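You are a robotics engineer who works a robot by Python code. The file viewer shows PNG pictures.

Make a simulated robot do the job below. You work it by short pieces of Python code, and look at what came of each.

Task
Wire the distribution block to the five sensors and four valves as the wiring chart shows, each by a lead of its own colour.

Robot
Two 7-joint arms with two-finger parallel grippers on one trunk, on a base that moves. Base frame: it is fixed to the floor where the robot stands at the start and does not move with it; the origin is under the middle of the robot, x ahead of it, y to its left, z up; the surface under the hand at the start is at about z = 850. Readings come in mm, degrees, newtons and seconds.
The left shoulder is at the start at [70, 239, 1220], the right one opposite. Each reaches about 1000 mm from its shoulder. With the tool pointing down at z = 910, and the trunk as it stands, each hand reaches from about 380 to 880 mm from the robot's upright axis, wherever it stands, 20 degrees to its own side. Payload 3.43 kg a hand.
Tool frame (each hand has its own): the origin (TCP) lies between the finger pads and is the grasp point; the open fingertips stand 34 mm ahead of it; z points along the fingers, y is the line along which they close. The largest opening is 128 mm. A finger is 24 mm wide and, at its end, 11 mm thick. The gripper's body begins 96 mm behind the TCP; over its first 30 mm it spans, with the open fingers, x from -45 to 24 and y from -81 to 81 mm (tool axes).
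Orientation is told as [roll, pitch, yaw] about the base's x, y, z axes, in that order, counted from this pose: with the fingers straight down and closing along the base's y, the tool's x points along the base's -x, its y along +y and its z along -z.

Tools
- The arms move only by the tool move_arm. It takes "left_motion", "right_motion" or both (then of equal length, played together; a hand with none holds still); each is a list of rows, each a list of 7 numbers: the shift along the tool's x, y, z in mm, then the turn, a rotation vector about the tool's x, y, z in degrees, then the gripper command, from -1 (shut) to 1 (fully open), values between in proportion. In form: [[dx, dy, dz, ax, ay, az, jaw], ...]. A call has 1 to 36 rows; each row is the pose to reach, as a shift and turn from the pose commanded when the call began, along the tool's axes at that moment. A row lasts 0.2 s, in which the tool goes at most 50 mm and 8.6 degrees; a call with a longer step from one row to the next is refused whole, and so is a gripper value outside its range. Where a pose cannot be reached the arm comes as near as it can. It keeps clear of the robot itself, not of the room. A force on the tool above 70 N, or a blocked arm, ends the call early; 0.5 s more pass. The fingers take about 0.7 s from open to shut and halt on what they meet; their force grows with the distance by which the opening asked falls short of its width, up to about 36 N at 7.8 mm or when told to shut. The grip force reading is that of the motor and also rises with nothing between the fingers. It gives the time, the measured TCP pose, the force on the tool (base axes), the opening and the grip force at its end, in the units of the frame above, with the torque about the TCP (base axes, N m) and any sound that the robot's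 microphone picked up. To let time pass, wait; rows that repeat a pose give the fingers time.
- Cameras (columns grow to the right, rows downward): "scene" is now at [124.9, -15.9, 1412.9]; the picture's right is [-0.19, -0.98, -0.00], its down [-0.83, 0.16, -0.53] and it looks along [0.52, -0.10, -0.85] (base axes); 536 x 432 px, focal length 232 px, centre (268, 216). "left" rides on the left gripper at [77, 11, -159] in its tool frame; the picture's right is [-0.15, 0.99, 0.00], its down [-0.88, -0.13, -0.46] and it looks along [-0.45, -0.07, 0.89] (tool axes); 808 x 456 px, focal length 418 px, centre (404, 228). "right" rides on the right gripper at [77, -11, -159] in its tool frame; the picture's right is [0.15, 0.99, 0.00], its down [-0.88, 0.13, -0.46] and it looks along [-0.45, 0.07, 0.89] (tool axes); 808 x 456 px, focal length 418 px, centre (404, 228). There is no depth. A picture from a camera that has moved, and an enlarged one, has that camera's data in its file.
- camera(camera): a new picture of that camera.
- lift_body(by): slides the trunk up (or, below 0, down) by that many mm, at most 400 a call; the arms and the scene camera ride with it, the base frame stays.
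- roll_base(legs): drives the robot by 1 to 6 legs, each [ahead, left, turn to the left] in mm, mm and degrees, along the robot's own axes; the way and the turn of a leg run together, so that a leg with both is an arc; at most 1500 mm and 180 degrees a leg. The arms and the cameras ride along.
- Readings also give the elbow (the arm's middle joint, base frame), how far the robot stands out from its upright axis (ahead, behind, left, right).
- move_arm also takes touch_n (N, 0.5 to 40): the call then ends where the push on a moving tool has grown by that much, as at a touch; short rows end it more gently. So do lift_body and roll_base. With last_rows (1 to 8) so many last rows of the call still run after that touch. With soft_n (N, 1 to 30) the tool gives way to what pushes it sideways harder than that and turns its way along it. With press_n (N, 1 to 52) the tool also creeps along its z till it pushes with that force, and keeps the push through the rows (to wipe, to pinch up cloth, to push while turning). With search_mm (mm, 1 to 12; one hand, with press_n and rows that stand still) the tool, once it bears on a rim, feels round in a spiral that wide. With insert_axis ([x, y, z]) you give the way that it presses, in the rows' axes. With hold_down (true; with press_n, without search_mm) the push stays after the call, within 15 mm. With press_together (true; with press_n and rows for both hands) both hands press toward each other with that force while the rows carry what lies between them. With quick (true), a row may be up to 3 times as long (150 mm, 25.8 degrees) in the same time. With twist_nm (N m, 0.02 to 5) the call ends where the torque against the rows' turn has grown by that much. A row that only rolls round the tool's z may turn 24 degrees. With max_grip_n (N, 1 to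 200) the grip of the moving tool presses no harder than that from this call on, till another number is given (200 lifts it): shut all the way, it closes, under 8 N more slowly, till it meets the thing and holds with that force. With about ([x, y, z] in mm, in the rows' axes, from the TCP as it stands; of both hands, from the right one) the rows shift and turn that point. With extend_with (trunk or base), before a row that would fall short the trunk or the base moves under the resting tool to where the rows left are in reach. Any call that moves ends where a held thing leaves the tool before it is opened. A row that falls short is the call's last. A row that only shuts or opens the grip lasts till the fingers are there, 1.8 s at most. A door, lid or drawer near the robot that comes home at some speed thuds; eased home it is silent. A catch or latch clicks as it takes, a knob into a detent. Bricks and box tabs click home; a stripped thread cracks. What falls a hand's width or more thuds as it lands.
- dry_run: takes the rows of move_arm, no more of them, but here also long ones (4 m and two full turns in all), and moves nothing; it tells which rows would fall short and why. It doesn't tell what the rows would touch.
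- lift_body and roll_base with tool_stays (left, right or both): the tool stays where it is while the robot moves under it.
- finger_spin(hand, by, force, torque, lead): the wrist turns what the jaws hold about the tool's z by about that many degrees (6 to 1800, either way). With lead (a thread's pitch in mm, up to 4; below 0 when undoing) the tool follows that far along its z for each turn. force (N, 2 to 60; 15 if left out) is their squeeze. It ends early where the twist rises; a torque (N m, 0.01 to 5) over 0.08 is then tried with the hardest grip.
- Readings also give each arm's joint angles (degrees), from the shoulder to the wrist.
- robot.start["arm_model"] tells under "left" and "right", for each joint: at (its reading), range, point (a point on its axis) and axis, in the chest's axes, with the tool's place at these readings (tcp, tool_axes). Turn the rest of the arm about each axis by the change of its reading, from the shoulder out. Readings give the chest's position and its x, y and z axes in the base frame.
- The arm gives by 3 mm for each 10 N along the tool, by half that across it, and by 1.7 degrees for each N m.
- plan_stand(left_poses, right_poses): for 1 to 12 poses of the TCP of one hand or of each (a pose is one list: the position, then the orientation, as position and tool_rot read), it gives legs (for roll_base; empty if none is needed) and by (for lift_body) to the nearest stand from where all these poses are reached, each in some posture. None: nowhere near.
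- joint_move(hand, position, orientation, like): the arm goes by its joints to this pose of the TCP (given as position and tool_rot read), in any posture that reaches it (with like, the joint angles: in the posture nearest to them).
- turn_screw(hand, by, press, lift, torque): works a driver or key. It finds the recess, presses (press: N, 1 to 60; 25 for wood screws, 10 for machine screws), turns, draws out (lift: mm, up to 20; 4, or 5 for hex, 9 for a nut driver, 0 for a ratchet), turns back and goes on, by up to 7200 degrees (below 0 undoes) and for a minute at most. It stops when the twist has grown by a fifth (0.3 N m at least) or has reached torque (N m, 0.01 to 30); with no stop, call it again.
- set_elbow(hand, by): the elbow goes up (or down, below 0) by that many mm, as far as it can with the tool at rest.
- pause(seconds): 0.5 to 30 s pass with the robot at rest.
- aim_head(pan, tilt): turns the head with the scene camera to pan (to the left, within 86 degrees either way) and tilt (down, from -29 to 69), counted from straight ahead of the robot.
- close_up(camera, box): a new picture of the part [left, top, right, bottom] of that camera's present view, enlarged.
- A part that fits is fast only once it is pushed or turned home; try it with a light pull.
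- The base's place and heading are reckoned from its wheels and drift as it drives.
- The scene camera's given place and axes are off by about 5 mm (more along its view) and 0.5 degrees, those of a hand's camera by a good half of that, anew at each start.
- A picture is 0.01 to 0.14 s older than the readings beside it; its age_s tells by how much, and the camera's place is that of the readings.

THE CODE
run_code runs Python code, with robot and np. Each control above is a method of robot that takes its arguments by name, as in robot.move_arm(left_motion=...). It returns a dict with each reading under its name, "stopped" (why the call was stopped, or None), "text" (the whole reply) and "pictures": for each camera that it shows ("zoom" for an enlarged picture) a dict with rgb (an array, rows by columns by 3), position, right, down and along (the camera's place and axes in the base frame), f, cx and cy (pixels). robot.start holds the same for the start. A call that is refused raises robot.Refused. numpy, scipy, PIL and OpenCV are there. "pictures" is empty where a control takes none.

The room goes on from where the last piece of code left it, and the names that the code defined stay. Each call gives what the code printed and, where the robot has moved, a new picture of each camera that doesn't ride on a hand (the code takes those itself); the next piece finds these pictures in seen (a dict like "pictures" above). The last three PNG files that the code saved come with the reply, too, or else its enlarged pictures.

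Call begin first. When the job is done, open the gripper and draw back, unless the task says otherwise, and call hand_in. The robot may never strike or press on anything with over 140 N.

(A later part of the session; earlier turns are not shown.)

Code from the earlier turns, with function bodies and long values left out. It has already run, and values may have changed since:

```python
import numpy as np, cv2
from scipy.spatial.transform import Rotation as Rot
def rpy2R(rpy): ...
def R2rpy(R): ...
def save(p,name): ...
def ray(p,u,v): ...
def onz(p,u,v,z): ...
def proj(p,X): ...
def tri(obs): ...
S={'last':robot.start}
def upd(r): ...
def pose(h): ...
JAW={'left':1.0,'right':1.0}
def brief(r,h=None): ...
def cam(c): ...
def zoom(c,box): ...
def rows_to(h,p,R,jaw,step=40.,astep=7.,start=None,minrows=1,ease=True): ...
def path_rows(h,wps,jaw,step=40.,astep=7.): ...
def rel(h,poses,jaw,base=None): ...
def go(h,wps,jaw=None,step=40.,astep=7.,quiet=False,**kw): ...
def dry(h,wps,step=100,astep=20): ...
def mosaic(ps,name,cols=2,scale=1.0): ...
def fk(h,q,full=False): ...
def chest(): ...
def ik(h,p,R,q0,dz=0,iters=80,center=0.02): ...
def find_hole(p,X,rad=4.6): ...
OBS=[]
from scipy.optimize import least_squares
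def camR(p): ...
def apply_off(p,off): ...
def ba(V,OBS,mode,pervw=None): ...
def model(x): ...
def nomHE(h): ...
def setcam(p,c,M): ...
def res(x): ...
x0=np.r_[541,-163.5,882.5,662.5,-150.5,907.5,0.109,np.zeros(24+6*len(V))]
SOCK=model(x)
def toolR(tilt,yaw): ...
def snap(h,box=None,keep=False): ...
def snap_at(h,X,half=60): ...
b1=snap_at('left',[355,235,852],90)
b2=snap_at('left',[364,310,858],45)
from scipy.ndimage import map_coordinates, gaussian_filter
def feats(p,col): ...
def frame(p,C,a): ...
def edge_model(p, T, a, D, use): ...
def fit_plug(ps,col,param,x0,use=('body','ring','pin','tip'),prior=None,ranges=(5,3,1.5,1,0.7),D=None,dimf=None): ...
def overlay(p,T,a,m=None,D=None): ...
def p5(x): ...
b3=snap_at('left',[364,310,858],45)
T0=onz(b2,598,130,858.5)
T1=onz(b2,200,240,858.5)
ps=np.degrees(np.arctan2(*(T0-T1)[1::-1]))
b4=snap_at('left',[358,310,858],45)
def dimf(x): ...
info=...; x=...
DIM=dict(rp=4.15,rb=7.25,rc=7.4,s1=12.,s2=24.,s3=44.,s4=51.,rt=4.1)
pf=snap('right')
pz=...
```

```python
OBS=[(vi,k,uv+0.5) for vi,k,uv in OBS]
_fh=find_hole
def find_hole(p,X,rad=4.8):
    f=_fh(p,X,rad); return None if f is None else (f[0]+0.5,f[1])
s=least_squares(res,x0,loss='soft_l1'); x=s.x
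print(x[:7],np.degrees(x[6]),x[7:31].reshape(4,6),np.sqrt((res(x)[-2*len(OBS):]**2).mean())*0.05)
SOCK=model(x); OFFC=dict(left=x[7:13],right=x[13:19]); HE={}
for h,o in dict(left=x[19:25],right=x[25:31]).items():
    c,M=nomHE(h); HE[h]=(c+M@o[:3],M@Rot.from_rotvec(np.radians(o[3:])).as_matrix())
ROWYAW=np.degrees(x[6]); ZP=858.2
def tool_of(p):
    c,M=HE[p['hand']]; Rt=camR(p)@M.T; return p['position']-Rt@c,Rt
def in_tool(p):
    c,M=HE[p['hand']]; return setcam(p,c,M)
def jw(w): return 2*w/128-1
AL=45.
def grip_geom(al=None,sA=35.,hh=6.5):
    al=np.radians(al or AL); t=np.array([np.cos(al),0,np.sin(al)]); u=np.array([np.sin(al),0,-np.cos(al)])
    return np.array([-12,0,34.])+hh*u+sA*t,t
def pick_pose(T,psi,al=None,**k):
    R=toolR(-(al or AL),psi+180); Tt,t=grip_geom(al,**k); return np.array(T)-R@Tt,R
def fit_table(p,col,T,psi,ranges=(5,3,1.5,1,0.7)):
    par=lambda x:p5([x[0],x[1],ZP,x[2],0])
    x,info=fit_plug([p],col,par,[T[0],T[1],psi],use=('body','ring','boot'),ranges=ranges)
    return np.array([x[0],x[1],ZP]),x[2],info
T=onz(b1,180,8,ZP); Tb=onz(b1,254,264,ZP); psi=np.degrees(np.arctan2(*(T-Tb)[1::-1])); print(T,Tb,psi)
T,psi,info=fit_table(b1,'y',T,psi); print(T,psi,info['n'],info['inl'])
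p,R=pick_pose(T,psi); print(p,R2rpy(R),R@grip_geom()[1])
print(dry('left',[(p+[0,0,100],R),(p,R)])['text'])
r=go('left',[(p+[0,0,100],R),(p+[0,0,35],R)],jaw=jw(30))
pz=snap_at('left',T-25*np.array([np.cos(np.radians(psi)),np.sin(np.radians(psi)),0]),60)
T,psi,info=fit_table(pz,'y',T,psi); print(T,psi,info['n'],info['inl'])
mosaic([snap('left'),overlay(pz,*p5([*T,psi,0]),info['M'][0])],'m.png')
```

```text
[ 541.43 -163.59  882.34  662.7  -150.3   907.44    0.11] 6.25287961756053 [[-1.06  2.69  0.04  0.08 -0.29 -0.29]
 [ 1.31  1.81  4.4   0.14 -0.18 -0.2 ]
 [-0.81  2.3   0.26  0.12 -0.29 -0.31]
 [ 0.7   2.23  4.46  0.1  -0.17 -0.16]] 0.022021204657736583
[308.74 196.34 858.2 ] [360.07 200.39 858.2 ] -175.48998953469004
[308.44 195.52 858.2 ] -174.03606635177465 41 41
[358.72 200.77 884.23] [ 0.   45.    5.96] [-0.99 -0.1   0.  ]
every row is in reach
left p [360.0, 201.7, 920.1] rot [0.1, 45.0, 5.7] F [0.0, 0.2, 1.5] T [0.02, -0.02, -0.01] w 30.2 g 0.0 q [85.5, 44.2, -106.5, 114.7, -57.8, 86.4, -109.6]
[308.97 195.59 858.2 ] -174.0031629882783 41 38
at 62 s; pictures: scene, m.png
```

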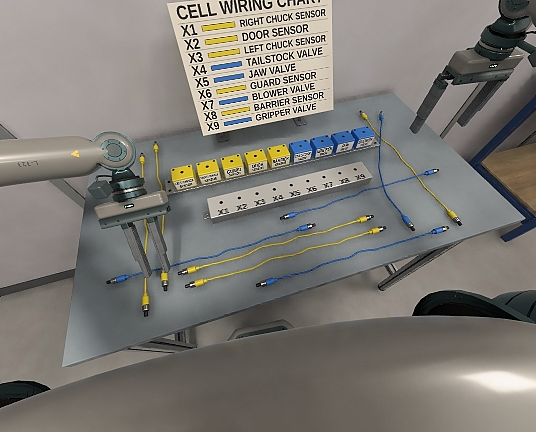

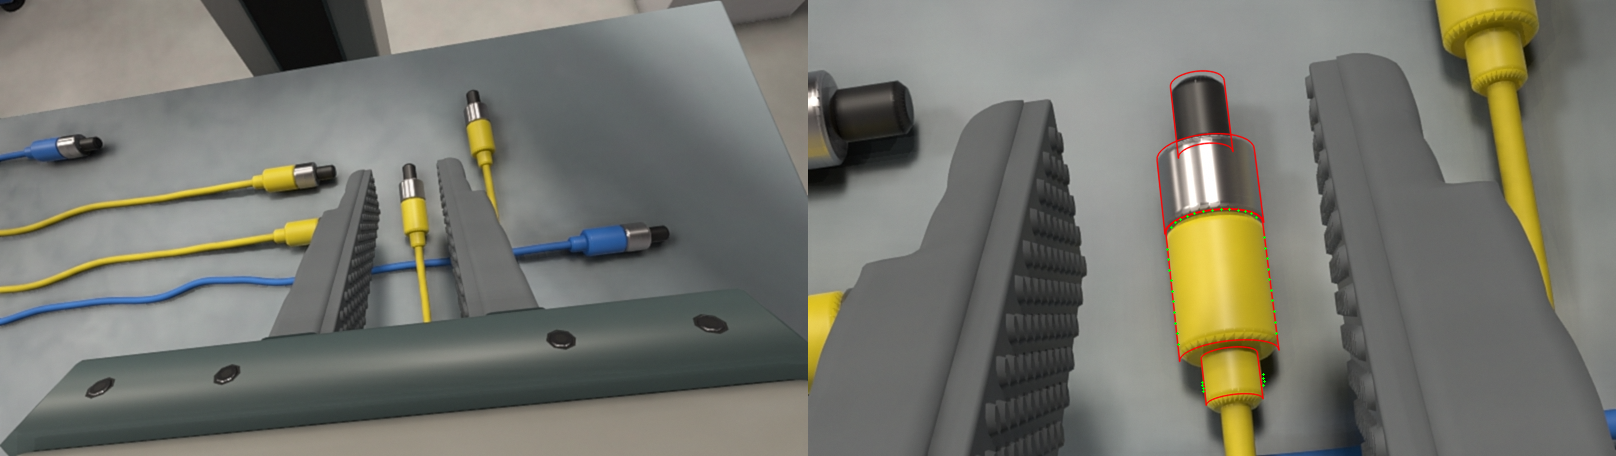

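```python
wps=[([480,-350,1080],toolR(0,20)),([350,-40,990],toolR(38,90))]
print(dry('right',wps)['text'])
r=go('right',wps,jaw=1.0)
ps_=snap_at('right',[345,200,885],75)
def draw_pts(p,P,closed=True,im=None,c=(255,0,0)):
    im=p['rgb'].copy() if im is None else im
    cv2.polylines(im,[np.round((proj(p,np.array(P))-0.5)*16).astype(np.int32)],closed,c,1,cv2.LINE_AA,4); return im
t,Rr=tool_of(snap('left')); print(t,R2rpy(Rr),pose('left')[0])
im=draw_pts(ps_,[t+Rr@np.array(v) for v in [(-12,-15,-30),(-12,-15,34),(12,-15,34),(12,-15,-30)]])
im=draw_pts(ps_,[t+Rr@np.array(v) for v in [(-12,15,-30),(-12,15,34),(12,15,34),(12,15,-30)]],im=im)
mosaic([snap('right'),im],'m.png')
```

```text
right hand would fall short: row 6, 7 (row 6: joint 4 at its end (1 is at the shoulder); short by 57.0 mm and 14.0 degrees; the last pose is in reach with the trunk moved by 100.0 mm; with extend_with the robot looks for a place from which the rows are in reach)
!! go right stopped: None err 147.7 33.0
time: 65.5
left_position: [361.4, 201.4, 920.1]
left_tool_rot: [0.1, 45.0, 5.6]
left_force: [-0.4, -0.6, -0.4]
left_wrist_torque: [-0.01, -0.02, 0.04]
left_width: 30.2
left_gripper_force: 0.0
left_joint angles: [85.4, 44.1, -106.6, 114.6, -58.0, 86.3, -109.7]
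left_elbow: [397.1, 515.6, 1191.7]
right_position: [405.9, -171.8, 1026.5]
right_tool_rot: [6.3, -21.9, 58.4]
right_force: [-0.5, 0.1, 0.2]
right_wrist_torque: [0.0, -0.03, 0.0]
right_width: 127.8
right_gripper_force: 0.1
right_joint angles: [90.8, 59.4, -86.5, 144.3, -90.7, 69.7, -154.1]
right_elbow: [315.3, -591.3, 1232.2]
right hand out of reach, approached as far as the arm can: row 14 (row 14: joint 4 at its end (1 is at the shoulder); short by 29.0 mm and 7.0 degrees)
right joints allow a turn about the tool's z of: [320.0, -10.0]
trunk travel left (down, up): [-707.0, 233.0]
robot x, y, heading: [0.5, -3.4, -0.0]
stands out: [592.0, 299.0, 592.0, 662.0]
chest position: [4.5, -0.6, 1226.5]
chest axes: [[1.0, -0.0001, -0.0035], [0.0001, 1.0, 0.0003], [0.0035, -0.0003, 1.0]]
head pan, tilt: [-11.1, 57.5]
right p [405.9, -171.8, 1026.5] rot [6.3, -21.9, 58.4] F [-0.5, 0.1, 0.2] T [0.0, -0.03, 0.0] w 127.8 g 0.1 q [90.8, 59.4, -86.5, 144.3, -90.7, 69.7, -154.1]
[361.79 201.77 919.89] [-0.09 44.94  5.54] [361.4 201.4 920.1]
at 66 s; pictures: scene, m.png
```

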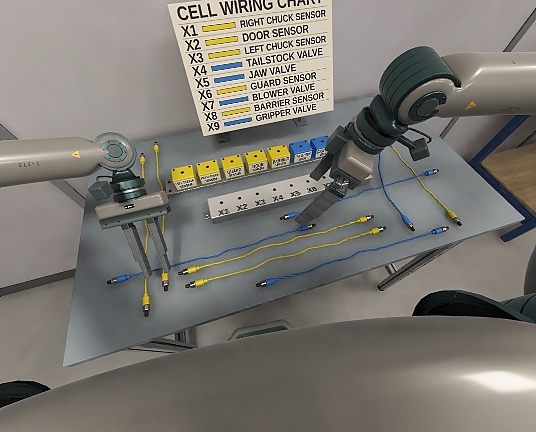

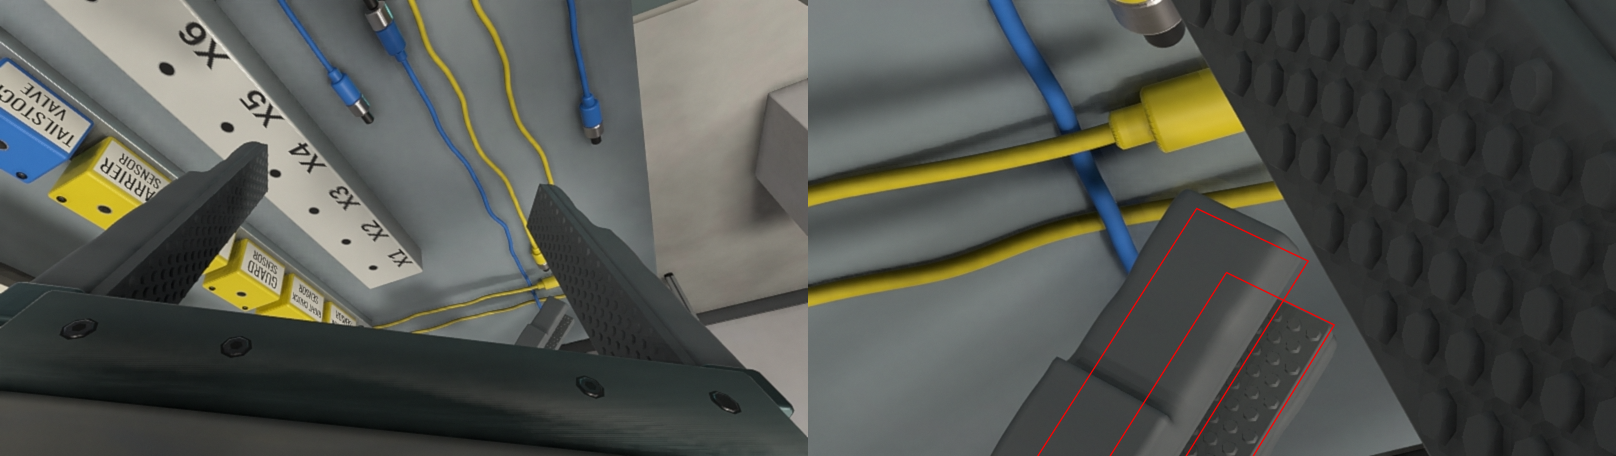

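```python
_go=go
def go(h,wps,check=True,**k):
    if check:
        t=dry(h,wps,step=60,astep=12)['text'] if len(path_rows(h,wps,0,60,12))<=36 else dry(h,wps,step=120,astep=25)['text']
        if 'every row is in reach' not in t: raise RuntimeError(t)
    r=_go(h,wps,**k)
    if r.get('bad') and 'touch_n' not in k: raise RuntimeError('move ended short')
    return r
def shift(h,d,rv=None,jaw=None,n=None,hold=0,**kw):
    # shift in base axes, from the commanded pose
    if jaw is None: jaw=JAW[h]
    JAW[h]=jaw; R=pose(h)[1]; dt=R.T@np.array(d,float); rt=R.T@np.array(rv if rv is not None else [0,0,0],float)
    n=n or max(1,int(np.ceil(np.linalg.norm(dt)/25)),int(np.ceil(np.linalg.norm(rt)/6)))
    rows=[[float(v) for v in [*(dt*min(i,n)/n),*(rt*min(i,n)/n),jaw]] for i in range(1,n+1+hold)]
    return upd(robot.move_arm(**{h+'_motion':rows},**kw))
def dirv(psi): return np.array([np.cos(np.radians(psi)),np.sin(np.radians(psi)),0])
def servo_pick(h,col,T,psi,up,**k):
    pz=snap_at(h,T-28*dirv(psi),60); T,psi,info=fit_table(pz,col,T,psi,ranges=(3,1.5,1,.7))
    t,Rr=tool_of(pz); p,R=pick_pose(T,psi,**k); d=p+[0,0,up]-t; rv=Rot.from_matrix(R@Rr.T).as_rotvec(degrees=True)
    print('plug',T,round(psi,1),info['inl'],'/',info['n'],'move',d,rv)
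    return T,psi,d,rv,pz,info
go('right',[([480,-250,1080],toolR(10,40))],quiet=True)
T,psi,d,rv,pz,info=servo_pick('left','y',T,psi,8); r=shift('left',d,rv,n=3,hold=1)
T,psi,d,rv,pz,info=servo_pick('left','y',T,psi,5); r=shift('left',d,rv,hold=1); brief(r,'left')
r=shift('left',[0,0,-9],n=9,touch_n=2.5); brief(r,'left')
pz2=snap_at('left',T-28*dirv(psi),60); t,Rr=tool_of(pz2); print('corner A at',t+Rr@np.array([-12,0,34]))
mosaic([overlay(pz,*p5([*T,psi,0]),info['M'][0]),pz2],'m.png')
```

```text
plug [307.61 195.01 858.2 ] -174.0 37 / 41 move [ -3.88  -1.57 -27.67] [0.06 0.06 0.38]
plug [307.68 195.3  858.2 ] -173.6 35 / 41 move [ 1.48  0.12 -0.64] [-0.03 -0.04  0.23]
left p [357.4, 198.5, 889.0] rot [0.1, 44.9, 6.7] F [0.5, -0.1, 0.9] T [0.01, 0.03, -0.04] w 30.2 g 0.1 q [81.7, 43.5, -107.4, 113.1, -61.0, 84.0, -110.3]
left p [356.7, 197.3, 882.0] rot [0.0, 45.1, 6.8] F [-0.1, -1.3, 0.1] T [0.01, 0.01, -0.02] w 30.2 g 0.1 q [80.9, 43.4, -107.4, 112.8, -61.7, 83.7, -110.4]
STOPPED stopped in row 9 (left hand): the force on the tool changed by as much as was asked; the commanded pose now lies on the row's line, as far along as the tool got
corner A at [340.98 197.37 850.08]
at 72 s; pictures: scene, m.png
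```

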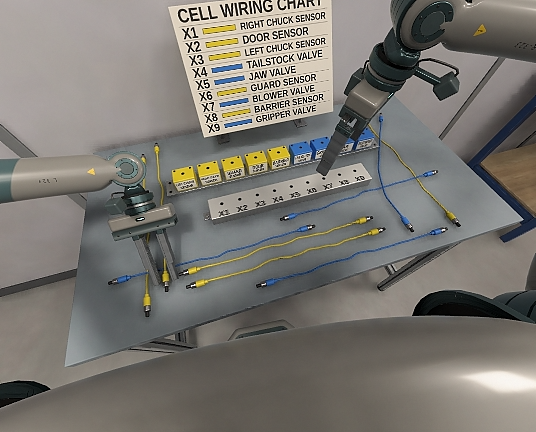

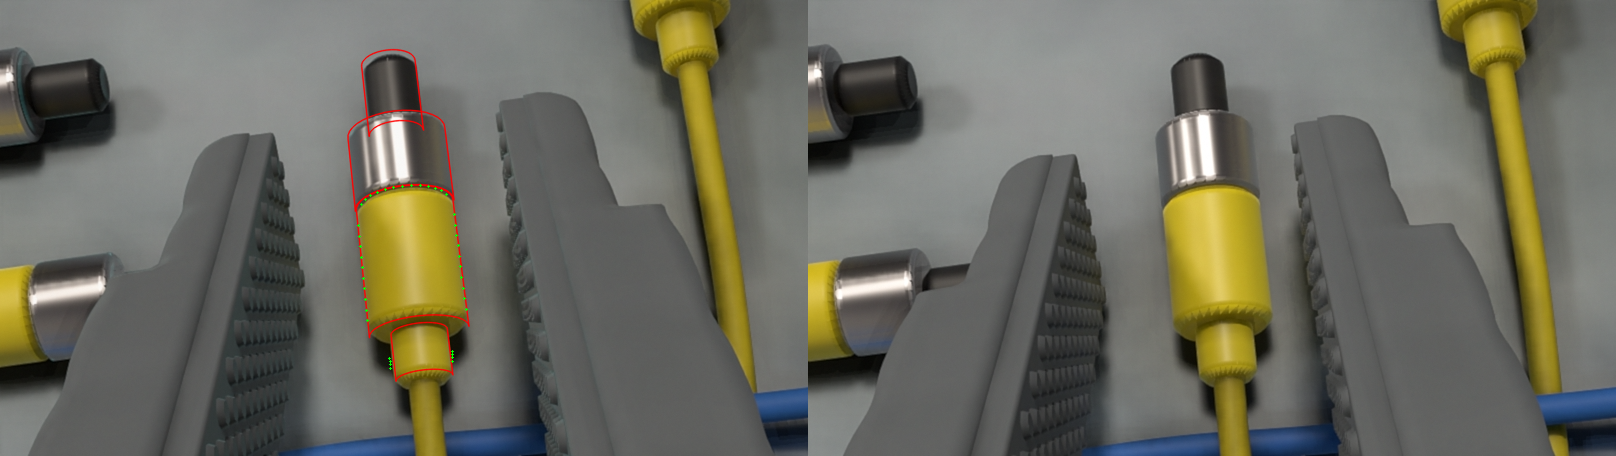

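```python
ZP=857.6
r=shift('left',[0,0,0.5],hold=0)
r=shift('left',[0,0,0],jaw=-1,hold=3); brief(r,'left')
g0=snap_at('left',T-28*dirv(psi),60); t0_,R0_=tool_of(g0)
r=shift('left',[0,0,60],n=4,hold=1); brief(r,'left')
def tool_zoom(h,Pt,half=50):
    p=snap(h); t,Rr=tool_of(p); return snap_at(h,t+Rr@np.array(Pt),half)
Tt,tt=grip_geom()
g1=tool_zoom('left',Tt-20*tt,50)
def fit_hand(p,col,x0=None,use=('body','ring','pin','tip'),ranges=(4,2,1.5,1,.7)):
    q=in_tool(p); Tt,tt=grip_geom()
    def par(x):
        e,f=np.radians(x[3:5]); return np.array(x[:3]),-np.array([np.cos(e)*np.cos(f),np.sin(f),np.sin(e)*np.cos(f)])
    G0=Tt-35*tt
    def prior(x):
        T,a=par(x); G=T+35*a; return [G[1]/0.5,x[4]/1.0,(x[3]-AL)/5,*((G-G0)[[0,2]]/3)]
    x,info=fit_plug([q],col,par,x0 if x0 is not None else [*Tt,AL,0],use=use,prior=prior,ranges=ranges)
    T,a=par(x); info['im']=overlay(q,T,a,info['M'][0]); print('in hand',x,'G',T+35*a,info['inl'],'/',info['n'],round(info['med'],2))
    return x,T,a,info
xh,Th,ah,info=fit_hand(g1,'y'); print(Tt)
mosaic([g0,info['im'],snap('left'),zoom('scene',[90,170,230,320])],'m.png')
```

```text
left p [356.8, 197.3, 882.4] rot [0.2, 45.0, 6.8] F [0.5, 0.4, 0.7] T [-0.02, 0.0, 0.01] w 13.2 g 36.1 q [80.9, 43.4, -107.4, 112.8, -61.6, 83.7, -110.4]
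left p [355.7, 199.3, 944.1] rot [0.2, 45.0, 6.8] F [0.0, 0.5, -0.3] T [-0.01, -0.02, -0.02] w 13.2 g 35.8 q [85.5, 45.1, -103.9, 116.5, -56.6, 87.4, -106.8]
in hand [11.4  -2.12 74.27 36.11  0.71] G [-16.87  -2.56  53.65] 37 / 50 0.09
[17.34  0.   54.15]
at 74 s; pictures: scene, m.png
```

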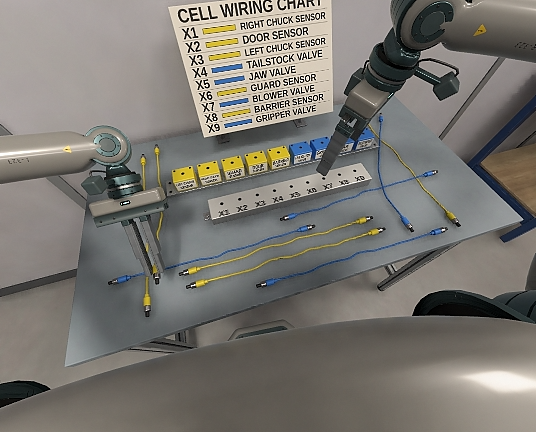

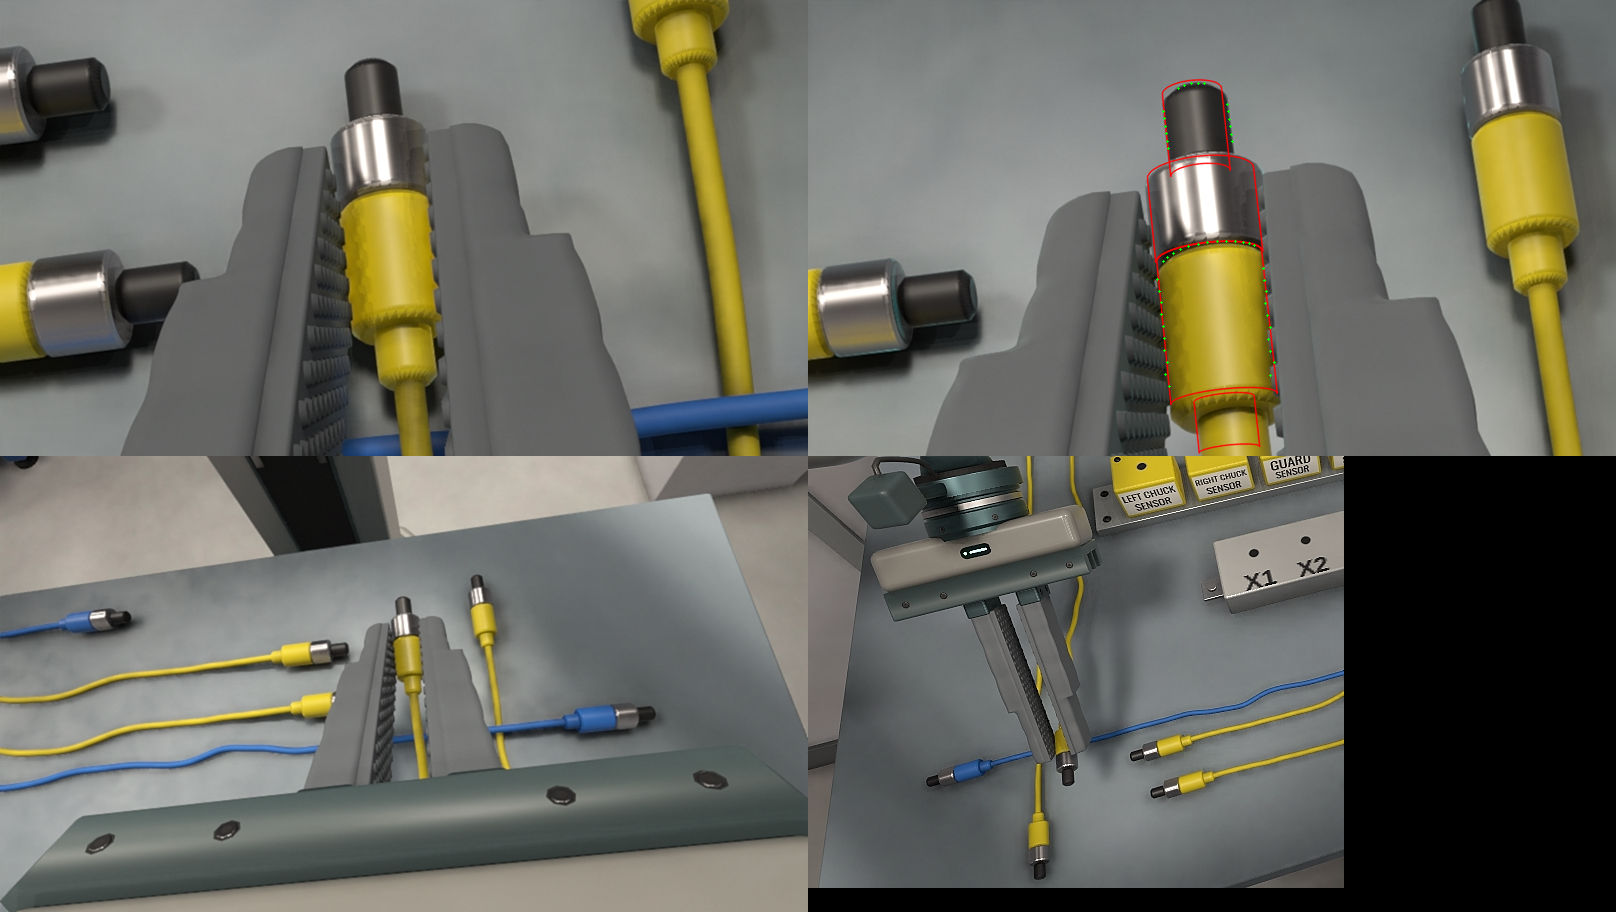

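```python
def ins_pose(X,yaw,Th=None,al=None):
    R=toolR(90-(al or AL),yaw); Th=grip_geom()[0] if Th is None else Th
    return np.array(X,float)-R@Th,R
w1=(np.array([420,170,1020.]),toolR(-10,6)); w2=ins_pose(SOCK['X1']+[0,0,60],ROWYAW-15); w3=ins_pose(SOCK['X1']+[0,0,15],ROWYAW-15)
print(w2[0],w2[1]@grip_geom()[1])
r=go('left',[w1,w2,w3],step=25,astep=6)
try: r=go('right',[([540,-200,1030],toolR(35,65))])
except RuntimeError as e: print(e)
mosaic([snap('left'),snap('right'),snap_at('right',SOCK['X1']+[0,0,35],70),zoom('scene',[110,110,290,255])],'m.png')
```

```text
[493.06  47.13 992.9 ] [-0.  0. -1.]
left p [494.3, 45.3, 947.4] rot [0.0, -44.8, -8.7] F [0.3, -0.7, -0.1] T [-0.01, -0.01, -0.01] w 13.2 g 35.7 q [90.7, 19.2, -115.6, 141.4, -149.6, 96.0, -60.1]
right hand would fall short: row 3 (row 3: joint 7 at its end (1 is at the shoulder); short by 21.0 mm and 8.0 degrees; another posture of the arm reaches the last pose; with extend_with the robot looks for a place from which the rows are in reach)
at 79 s; pictures: scene, m.png
```

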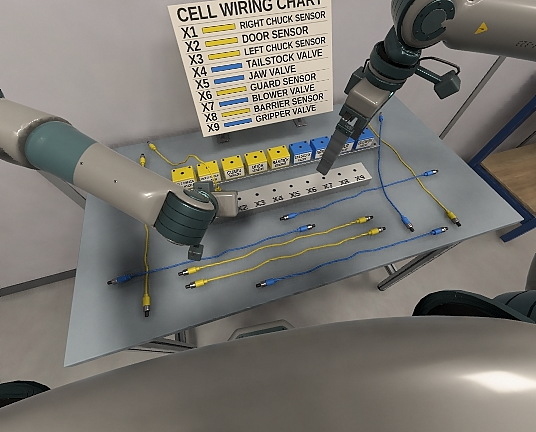

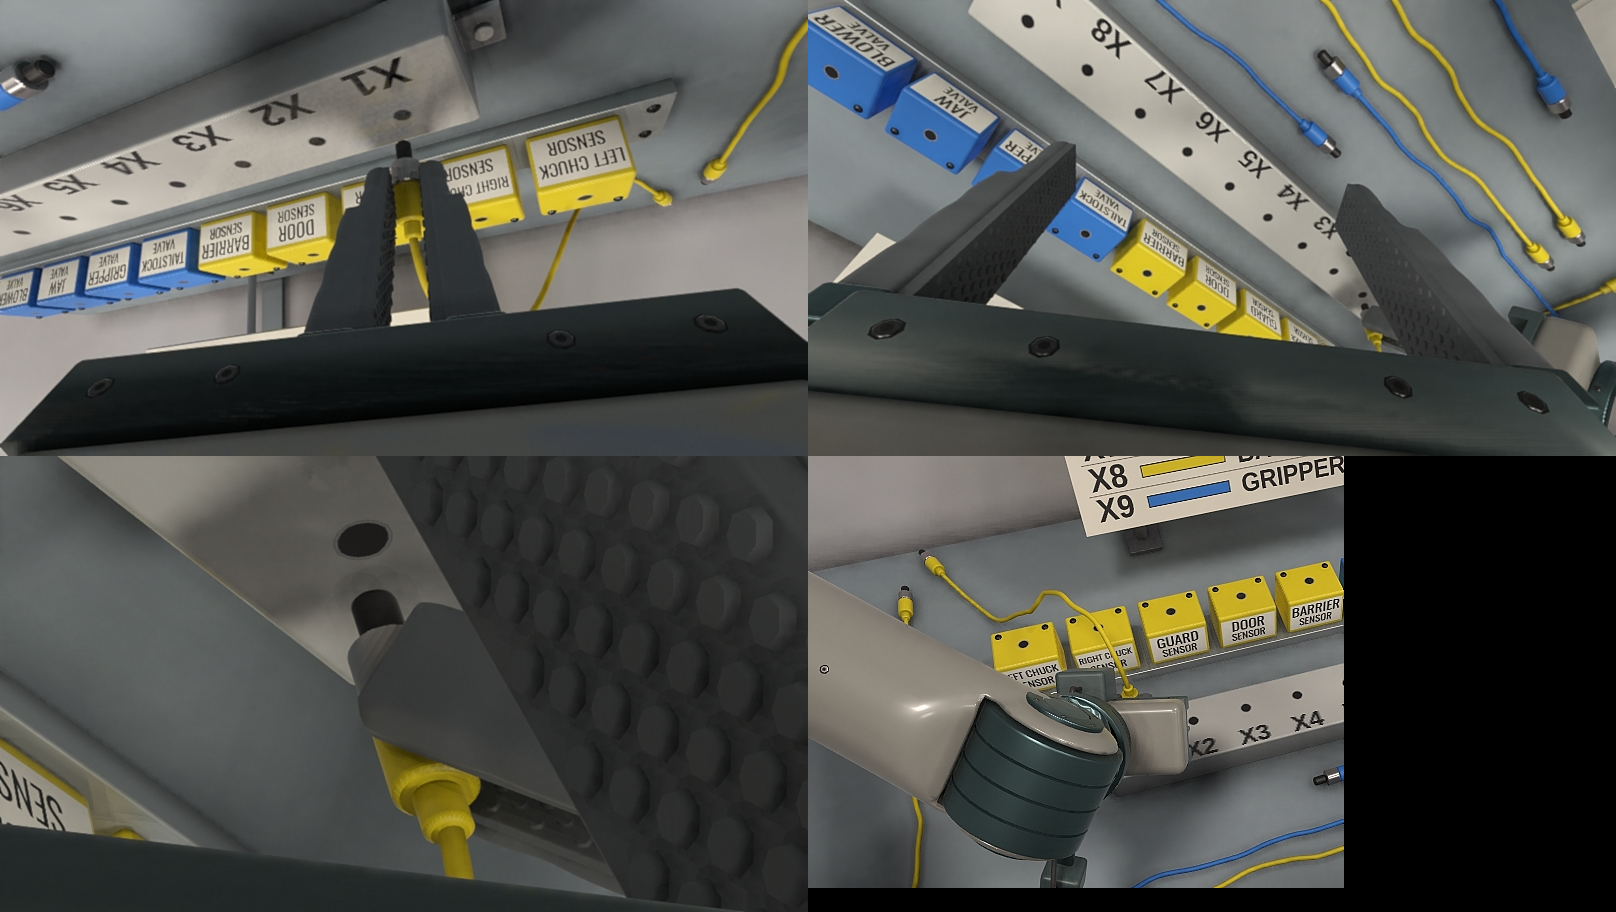

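```python
PLUGGED={}
def find_hole(p,X,rad=4.8):
    uv=proj(p,X); H,W=p['rgb'].shape[:2]
    dist=(np.array(X)-p['position'])@p['along']
    if dist<50: return None
    ang=np.linspace(0,2*np.pi,24,endpoint=False); ring=np.c_[np.cos(ang),np.sin(ang),0*ang]
    out=proj(p,X+ring*(rad+3.5))
    if out.min()<2 or out[:,0].max()>W-2 or out[:,1].max()>H-2: return None
    if '_g' not in p: p['_g']=p['rgb'].astype(float).mean(2)
    c=np.array(X,float); rs=np.arange(1.5,rad+3.5,0.05); sc=p['f']/dist
    for it in range(4):
        P=c+ring[:,None,:]*rs[None,:,None]; uvs=proj(p,P.reshape(-1,3)).reshape(len(ang),len(rs),2)
        v=map_coordinates(p['_g'],[uvs[...,1]-.5,uvs[...,0]-.5],order=3 if False else 1)
        g=np.gradient(gaussian_filter(v,(0,max(2,0.5/sc/0.05))),axis=1); k=g.argmax(1); rr=rs[k]; st=v[:,-1]-v[:,0]
        ok=np.ones(len(ang),bool)
        for j in range(3):
            A=np.c_[np.ones(len(ang)),ring[:,:2],np.cos(2*ang),np.sin(2*ang)]; s=np.linalg.lstsq(A[ok],rr[ok],rcond=None)[0]; e=rr-A@s; ok=abs(e)<max(0.25,np.percentile(abs(e),75))
        c[:2]+=s[1:3]
    if np.percentile(abs(e),88)>0.35 or abs(s[0]-rad)>0.7 or np.hypot(*s[3:])>0.6 or np.median(st)<15 or np.linalg.norm(c-X)>6: return None
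    return proj(p,c),s[0]
def localize(h,verbose=True):
    p=snap(h); obs=[]
    for k,X in SOCK.items():
        if k in PLUGGED: continue
        f=find_hole(p,X)
        if f is not None: obs.append((k,f[0]))
    sig=np.array([.4,.4,.4,.06,.06,.06]) if h!='scene' else np.array([5,5,5,.5,.5,.5])
    def res(o):
        q=apply_off(p,o); return np.concatenate([o/sig]+[(proj(q,SOCK[k])-uv)/0.1 for k,uv in obs])
    s=least_squares(res,np.zeros(6),loss='soft_l1')
    if verbose: print('loc',h,[k for k,_ in obs],s.x,'rms',round(float(np.sqrt((s.fun[6:]**2).mean())*0.1),2) if obs else None)
    return apply_off(p,s.x),s.x
def blocked(c,X,boxes):
    for t,R,lo,hi in boxes:
        o=R.T@(c-t); d=R.T@(X-c); d=np.where(abs(d)<1e-9,1e-9,d)
        a=(lo-o)/d; b=(hi-o)/d; t0=np.minimum(a,b).max(); t1=np.maximum(a,b).min()
        if t0<t1 and t0<1 and t1>0: return True
    return False
def finger_boxes(t,R,w,m=0.6):
    B=[]
    for sg in(1,-1):
        for (z0,z1,th) in[(-3,34,11),(-96,-3,19)]:
            y=sorted([sg*(w/2-m),sg*(w/2+th+m)]); B.append((t,R,np.array([-12-m,y[0],z0]),np.array([12+m,y[1],z1+m])))
    B.append((t,R,np.array([-45,-81,-126.]),np.array([24,81,-96.])))
    return B
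_em=edge_model
def edge_model(p,T,a,D,use):
    E=_em(p,T,a,D,use)
    if 'boxes' in p:
        if '_vis' not in p or len(p['_vis'])!=len(E): p['_vis']=[not blocked(p['position'],e[0],p['boxes']) for e in E]
        E=[e for e,v in zip(E,p['_vis']) if v]
    return E
def two_view(h,o,col,Th,ah,others=None):
    pf,oh=localize(h); t,Rr=tool_of(pf); Tw=t+Rr@Th; aw=Rr@ah
    boxes=finger_boxes(t,Rr,14.5)
    z1=apply_off(snap_at(h,Tw+aw*20,62),oh); z1['boxes']=boxes; ps=[z1]
    if o:
        po,oo=localize(o); z2=apply_off(snap_at(o,Tw+aw*20,62),oo); z2['boxes']=boxes+(finger_boxes(*tool_of(po),S['last'][o+'_width'],1.5) if o!='scene' else []); ps.append(z2)
    def par(x):
        e,f=np.radians(x[3:5]); return t+Rr@np.array(x[:3]),Rr@-np.array([np.cos(e)*np.cos(f),np.sin(f),np.sin(e)*np.cos(f)])
    e0=np.degrees(np.arctan2(-ah[2],-ah[0])); G0=Th+35*ah
    def prior(x):
        T,a=par(x); G=Rr.T@(T+35*a-t); return [G[1]/0.5,x[4]/1.0,(x[3]-e0)/2,*((G-G0)[[0,2]]/1.5)]
    x,info=fit_plug(ps,col,par,[*Th,e0,0],use=('body','ring','pin','tip','boot'),prior=prior,ranges=(3,2,1.5,1,.7))
    T,a=par(x); print('in hand',x,'G',Rr.T@(T+35*a-t),info['inl'],'/',info['n'],round(info['med'],2),'world',T,a)
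    return x,T,a,[overlay(p,T,a,m) for p,m in zip(ps,info['M'])],(t,Rr)
x,Tw,aw,ims,tp=two_view('left','right','y',Tt,-tt); print(SOCK['X1'])
mosaic(ims,'m.png')
```

```text
loc left ['X1', 'X2', 'X3', 'X5'] [0.66 0.02 1.17 0.   0.05 0.06] rms 0.02
loc right ['X1', 'X2', 'X3', 'X4', 'D4', 'X5', 'D5', 'X6', 'X7', 'X8', 'D8', 'X9', 'D9'] [ 0.01  0.54  0.13 -0.   -0.1  -0.02] rms 0.02
in hand [16.65 -0.86 53.18 44.27 -2.39] G [-8.39  0.6  28.76] 45 / 55 0.08 world [520.14  41.29 897.93] [0.02 0.04 1.  ]
[518.78  43.17 882.34]
at 79 s; pictures: m.png
```

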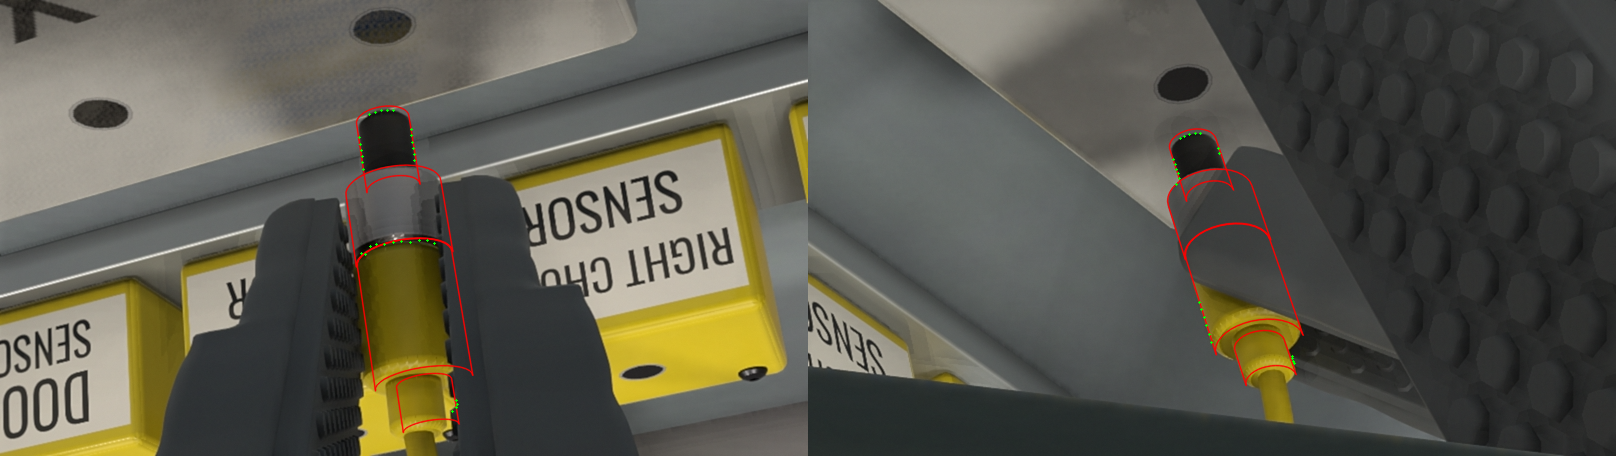

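```python
def two_view(h,o,col,Th,ah,sg=1.5,sa=2):
    pf,oh=localize(h,False); t,Rr=tool_of(pf); Tw=t+Rr@Th; aw=Rr@ah
    boxes=finger_boxes(t,Rr,14.5)
    z1=apply_off(snap_at(h,Tw+aw*18,62),oh); z1['use']=('ring','pin','tip'); ps=[z1]
    if o:
        po,oo=localize(o,False); z2=apply_off(snap_at(o,Tw+aw*20,62),oo); z2['boxes']=boxes+(finger_boxes(*tool_of(po),S['last'][o+'_width'],1.5) if o!='scene' else []); ps.append(z2)
    def par(x):
        e,f=np.radians(x[3:5]); return t+Rr@np.array(x[:3]),Rr@-np.array([np.cos(e)*np.cos(f),np.sin(f),np.sin(e)*np.cos(f)])
    e0=np.degrees(np.arctan2(-ah[2],-ah[0])); G0=Th+35*ah
    def prior(x):
        T,a=par(x); G=Rr.T@(T+35*a-t); dG=G-G0; u=np.array([-ah[2],0,ah[0]])
        return [G[1]/0.5,x[4]/0.3,(x[3]-e0)/sa,dG@u/sg,dG@ah/2]
    x,info=fit_plug(ps,col,par,[*Th,e0,0],use=('body','ring','pin','tip','boot'),prior=prior,ranges=(3,2,1.5,1,.7))
    T,a=par(x); print('in hand',x,'G',Rr.T@(T+35*a-t),info['inl'],'/',info['n'],round(info['med'],2),'world',T,np.round(np.degrees(a[:2]),1))
    return x,T,a,[overlay(p,T,a,m) for p,m in zip(ps,info['M'])],(t,Rr)
_em2=edge_model
def edge_model(p,T,a,D,use): return _em2(p,T,a,D,p.get('use',use))
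def correct(h,Tw,aw,tp,goal,**k):
    t,Rr=tp; rv=np.cross(aw,[0,0,1.]); dR=Rot.from_rotvec(rv).as_matrix()
    d=goal-(t+dR@(Tw-t)); return shift(h,d,np.degrees(rv),**k)
x,Tw,aw,ims,tp=two_view('left','right','y',Tt,-tt)
correct('left',Tw,aw,tp,SOCK['X1']+[0,0,4],n=2,hold=1)
x,Tw,aw,ims,tp=two_view('left','right','y',Tt,-tt); print('off',Tw-SOCK['X1'])
correct('left',Tw,aw,tp,SOCK['X1']+[0,0,2],n=1,hold=1)
x,Tw,aw,ims,tp=two_view('left','right','y',Tt,-tt); print('off',Tw-SOCK['X1'])
mosaic(ims,'m.png')
```

```text
in hand [16.54 -0.72 53.   44.55 -0.11] G [-8.41 -0.66 28.45] 43 / 52 0.15 world [520.14  41.43 898.11] [ 0.7 -0.1]
in hand [16.6  -0.77 52.87 44.36 -1.14] G [-8.41 -0.07 28.4 ] 45 / 50 0.05 world [518.55  43.49 886.5 ] [0.4 1. ]
off [-0.23  0.31  4.16]
in hand [16.6  -0.7  52.91 44.33 -0.51] G [-8.43 -0.39 28.45] 46 / 50 0.05 world [518.56  43.33 884.08] [-0.3 -0.5]
off [-0.22  0.16  1.74]
at 80 s; pictures: scene, m.png
```

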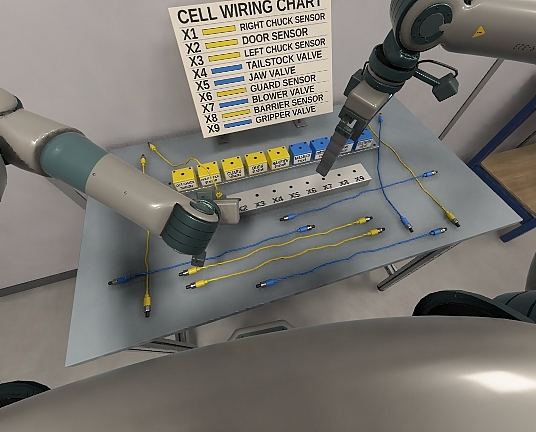

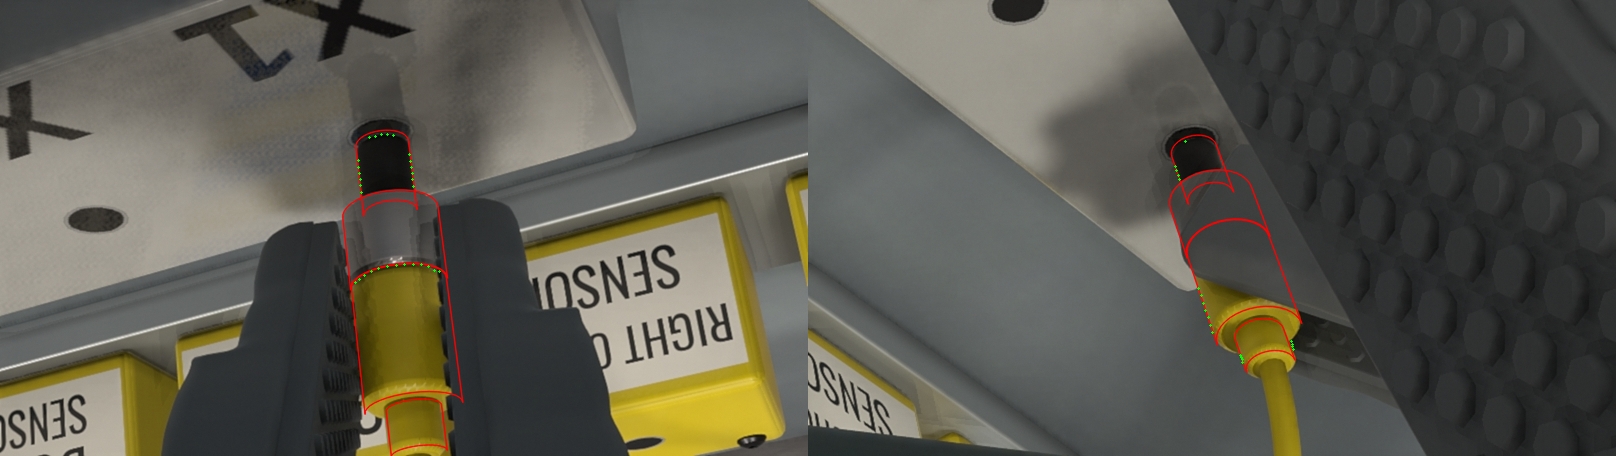

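```python
def extra(r): return {k:v for k,v in r.items() if k not in robot.start and 'joints allow' not in k}
def tipz(h,Th):
    t,Rr=tool_of(snap(h)); return t+Rr@Th
Th=x[:3].copy()
for i in range(14):
    r=shift('left',[0,0,-1.5],hold=2)
    print(i,tipz('left',Th)-SOCK['X1'],r['left_force'],r['left_wrist_torque'],r['left_width'],extra(r))
    if r['left_force'][2]>14: break
print(r['text'])
mosaic([snap_at('left',SOCK['X1']+[0,0,12],55),snap_at('right',SOCK['X1']+[0,0,12],55)],'m.png')
```

```text
0 [-2.24  0.37 -0.28] [-0.1, 0.4, -0.4] [0.02, -0.01, 0.01] 13.2 {'left_mean force': [-0.22, 0.01, -0.32], 'right_mean force': [-0.05, 0.09, 0.09]}
1 [-1.97 -0.03 -2.39] [0.3, -1.9, 0.2] [-0.05, -0.07, -0.05] 13.2 {'left_mean force': [0.39, -1.37, 0.5], 'right_mean force': [0.21, -0.36, 0.11]}
2 [-0.07 -0.36 -1.8 ] [0.1, -0.5, 2.2] [-0.06, -0.06, -0.03] 13.2 {'left_mean force': [-0.22, -1.33, 2.11], 'right_mean force': [-0.12, 0.21, -0.33]}
3 [-0.91 -0.09 -2.79] [0.6, -0.1, 3.3] [-0.07, -0.1, -0.05] 13.2 {'left_mean force': [-0.67, -1.39, 3.19], 'right_mean force': [-0.3, 0.46, 0.32]}
4 [-0.67 -0.68 -5.  ] [-0.5, 0.4, 3.6] [-0.07, -0.06, -0.01] 13.2 {'left_mean force': [-0.44, -0.82, 3.98], 'right_mean force': [0.13, 0.17, 0.16]}
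5 [ 0.08 -0.89 -5.05] [-0.1, -1.8, 5.5] [-0.08, -0.11, -0.06] 13.2 {'left_mean force': [-0.53, -2.23, 4.19], 'right_mean force': [0.02, 0.02, -0.22]}
6 [-0.81  0.15 -6.2 ] [-0.2, -2.9, 7.4] [-0.17, -0.15, -0.07] 13.2 {'left_mean force': [-0.07, -2.45, 6.74], 'right_mean force': [0.09, -0.26, 0.28]}
7 [-1.61 -1.49 -6.66] [0.1, -2.6, 9.7] [-0.19, -0.18, -0.11] 13.2 {'left_mean force': [-0.35, -2.72, 8.45], 'right_mean force': [-0.06, 0.1, -0.05]}
8 [-0.84 -1.31 -7.59] [-0.6, -2.8, 10.7] [-0.17, -0.25, -0.07] 13.2 {'left_mean force': [-0.49, -2.69, 10.54], 'right_mean force': [-0.19, -0.39, -0.08]}
9 [-0.83 -1.27 -7.91] [-0.9, -2.5, 12.8] [-0.15, -0.27, -0.08] 13.2 {'left_mean force': [-0.62, -2.55, 12.11], 'right_mean force': [0.06, -0.17, -0.1]}
10 [ -0.1   -0.49 -10.41] [-0.2, -2.4, 8.7] [-0.13, -0.22, -0.03] 13.2 {'left_mean force': [-0.16, -2.65, 8.89], 'right_mean force': [-0.2, 0.13, 0.41], 'heard': 'snap'}
11 [ -0.87   0.04 -10.5 ] [0.2, -0.6, 9.8] [-0.16, -0.23, -0.07] 13.2 {'left_mean force': [-0.43, -2.22, 9.33], 'right_mean force': [0.09, -0.14, -0.3]}
12 [ -1.98   0.27 -12.3 ] [-0.5, -1.0, 14.7] [-0.13, -0.26, -0.04] 13.2 {'left_mean force': [-1.05, -1.69, 13.85], 'right_mean force': [-0.05, -0.12, -0.05]}
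time: 90.3
left_position: [491.0, 47.8, 918.3]
left_tool_rot: [1.2, -46.6, -9.8]
left_force: [-0.5, -1.0, 14.7]
left_mean force: [-1.05, -1.69, 13.85]
left_wrist_torque: [-0.13, -0.26, -0.04]
left_width: 13.2
left_gripper_force: 35.4
left_joint angles: [87.1, 17.9, -120.3, 139.8, -156.7, 97.5, -58.7]
left_elbow: [483.9, 342.4, 1198.2]
right_position: [478.9, -250.3, 1078.3]
right_tool_rot: [0.1, -10.3, 40.4]
right_force: [0.8, -0.1, 0.2]
right_mean force: [-0.05, -0.12, -0.05]
right_wrist_torque: [0.03, 0.02, -0.03]
right_width: 127.8
right_gripper_force: 0.0
right_joint angles: [99.0, 58.3, -86.4, 131.3, -84.7, 86.8, -146.7]
right_elbow: [319.4, -589.0, 1274.8]
left joints allow a turn about the tool's z of: [140.0, -260.0]
trunk travel left (down, up): [-712.0, 228.0]
robot x, y, heading: [0.5, -3.4, -0.0]
stands out: [569.0, 299.0, 428.0, 659.0]
chest position: [3.2, -0.9, 1232.8]
chest axes: [[1.0, 0.0, -0.0024], [0.0, 1.0, 0.0014], [0.0024, -0.0014, 1.0]]
head pan, tilt: [-11.1, 57.5]
at 90 s; pictures: scene, m.png
```

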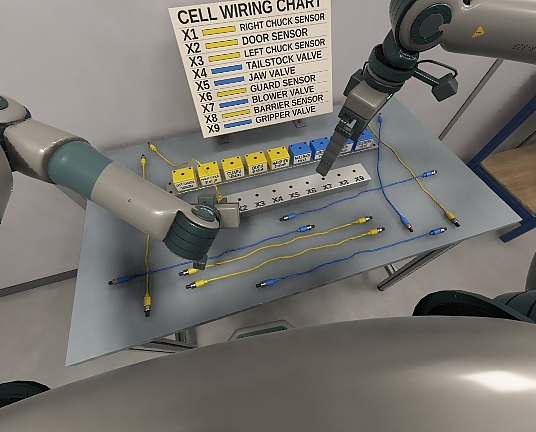

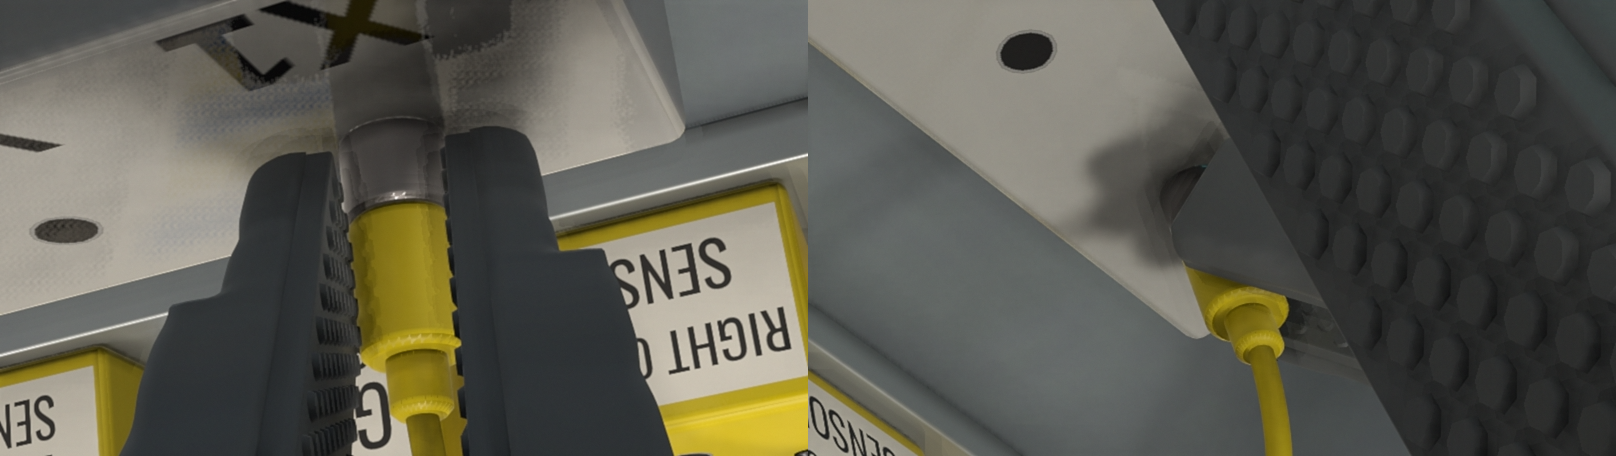

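```python
for i in range(8):
    r=shift('left',[0,0,1.5],hold=2)
    print(i,tipz('left',Th)-SOCK['X1'],r['left_mean force'],r.get('heard'))
    if r['left_mean force'][2]<-2.5: break
a=snap_at('left',SOCK['X1']+[0,0,12],55)
r=shift('left',[0,0,-1.5],hold=2); print(r['left_mean force'])
r=shift('left',[0,0,0],jaw=jw(30),hold=2); brief(r,'left')
t,Rr=pose('left'); r=shift('left',-Rr[:,2]*50,n=3,hold=1); brief(r,'left')
PLUGGED['X1']='Yb'
b=snap_at('left',SOCK['X1']+[0,0,12],55)
r=go('left',[(np.array([430,150,1080.]),toolR(20,-10))])
mosaic([a,b,snap_at('right',SOCK['X1']+[0,0,12],55),zoom('scene',[110,110,290,255])],'m.png')
```

```text
0 [ -2.02   0.21 -12.27] [-0.93, -1.79, 12.17] None
1 [ -0.94   0.5  -12.62] [-0.29, -2.03, 8.67] None
2 [ -1.01   0.47 -12.64] [0.98, -3.02, 5.25] None
3 [ -0.45  -0.27 -11.66] [1.91, -3.72, 2.38] None
4 [ -0.69   1.12 -11.47] [2.79, -5.03, -1.41] None
5 [ -1.94   0.45 -11.33] [3.08, -5.26, -5.74] None
[2.62, -5.29, -4.77]
left p [492.4, 47.4, 920.0] rot [1.0, -45.6, -9.9] F [0.6, 0.6, 0.0] T [0.0, -0.04, 0.0] w 30.3 g 0.0 q [87.6, 18.3, -119.7, 139.8, -155.3, 96.4, -59.3]
left p [470.1, 48.7, 941.4] rot [1.6, -45.5, -9.8] F [0.1, -0.3, -0.6] T [-0.01, 0.01, -0.01] w 30.3 g 0.0 q [88.5, 16.9, -117.7, 144.1, -152.0, 101.7, -57.1]
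Traceback (most recent call last):
  File "code26", line 12, in <module>
    r=go('left',[(np.array([430,150,1080.]),toolR(20,-10))])
  File "code20", line 6, in go
    if 'every row is in reach' not in t: raise RuntimeError(t)
                                         ^^^^^^^^^^^^^^^^^^^^^
RuntimeError: left hand would fall short: row 1, 2, 3 (row 1: joint 4 at its end (1 is at the shoulder); short by 58.0 mm and 8.0 degrees; the last pose is in reach with the trunk moved by -50.0 mm; with extend_with the robot looks for a place from which the rows are in reach)
at 98 s; pictures: scene, 215_zoom.png, 220_zoom.png
```

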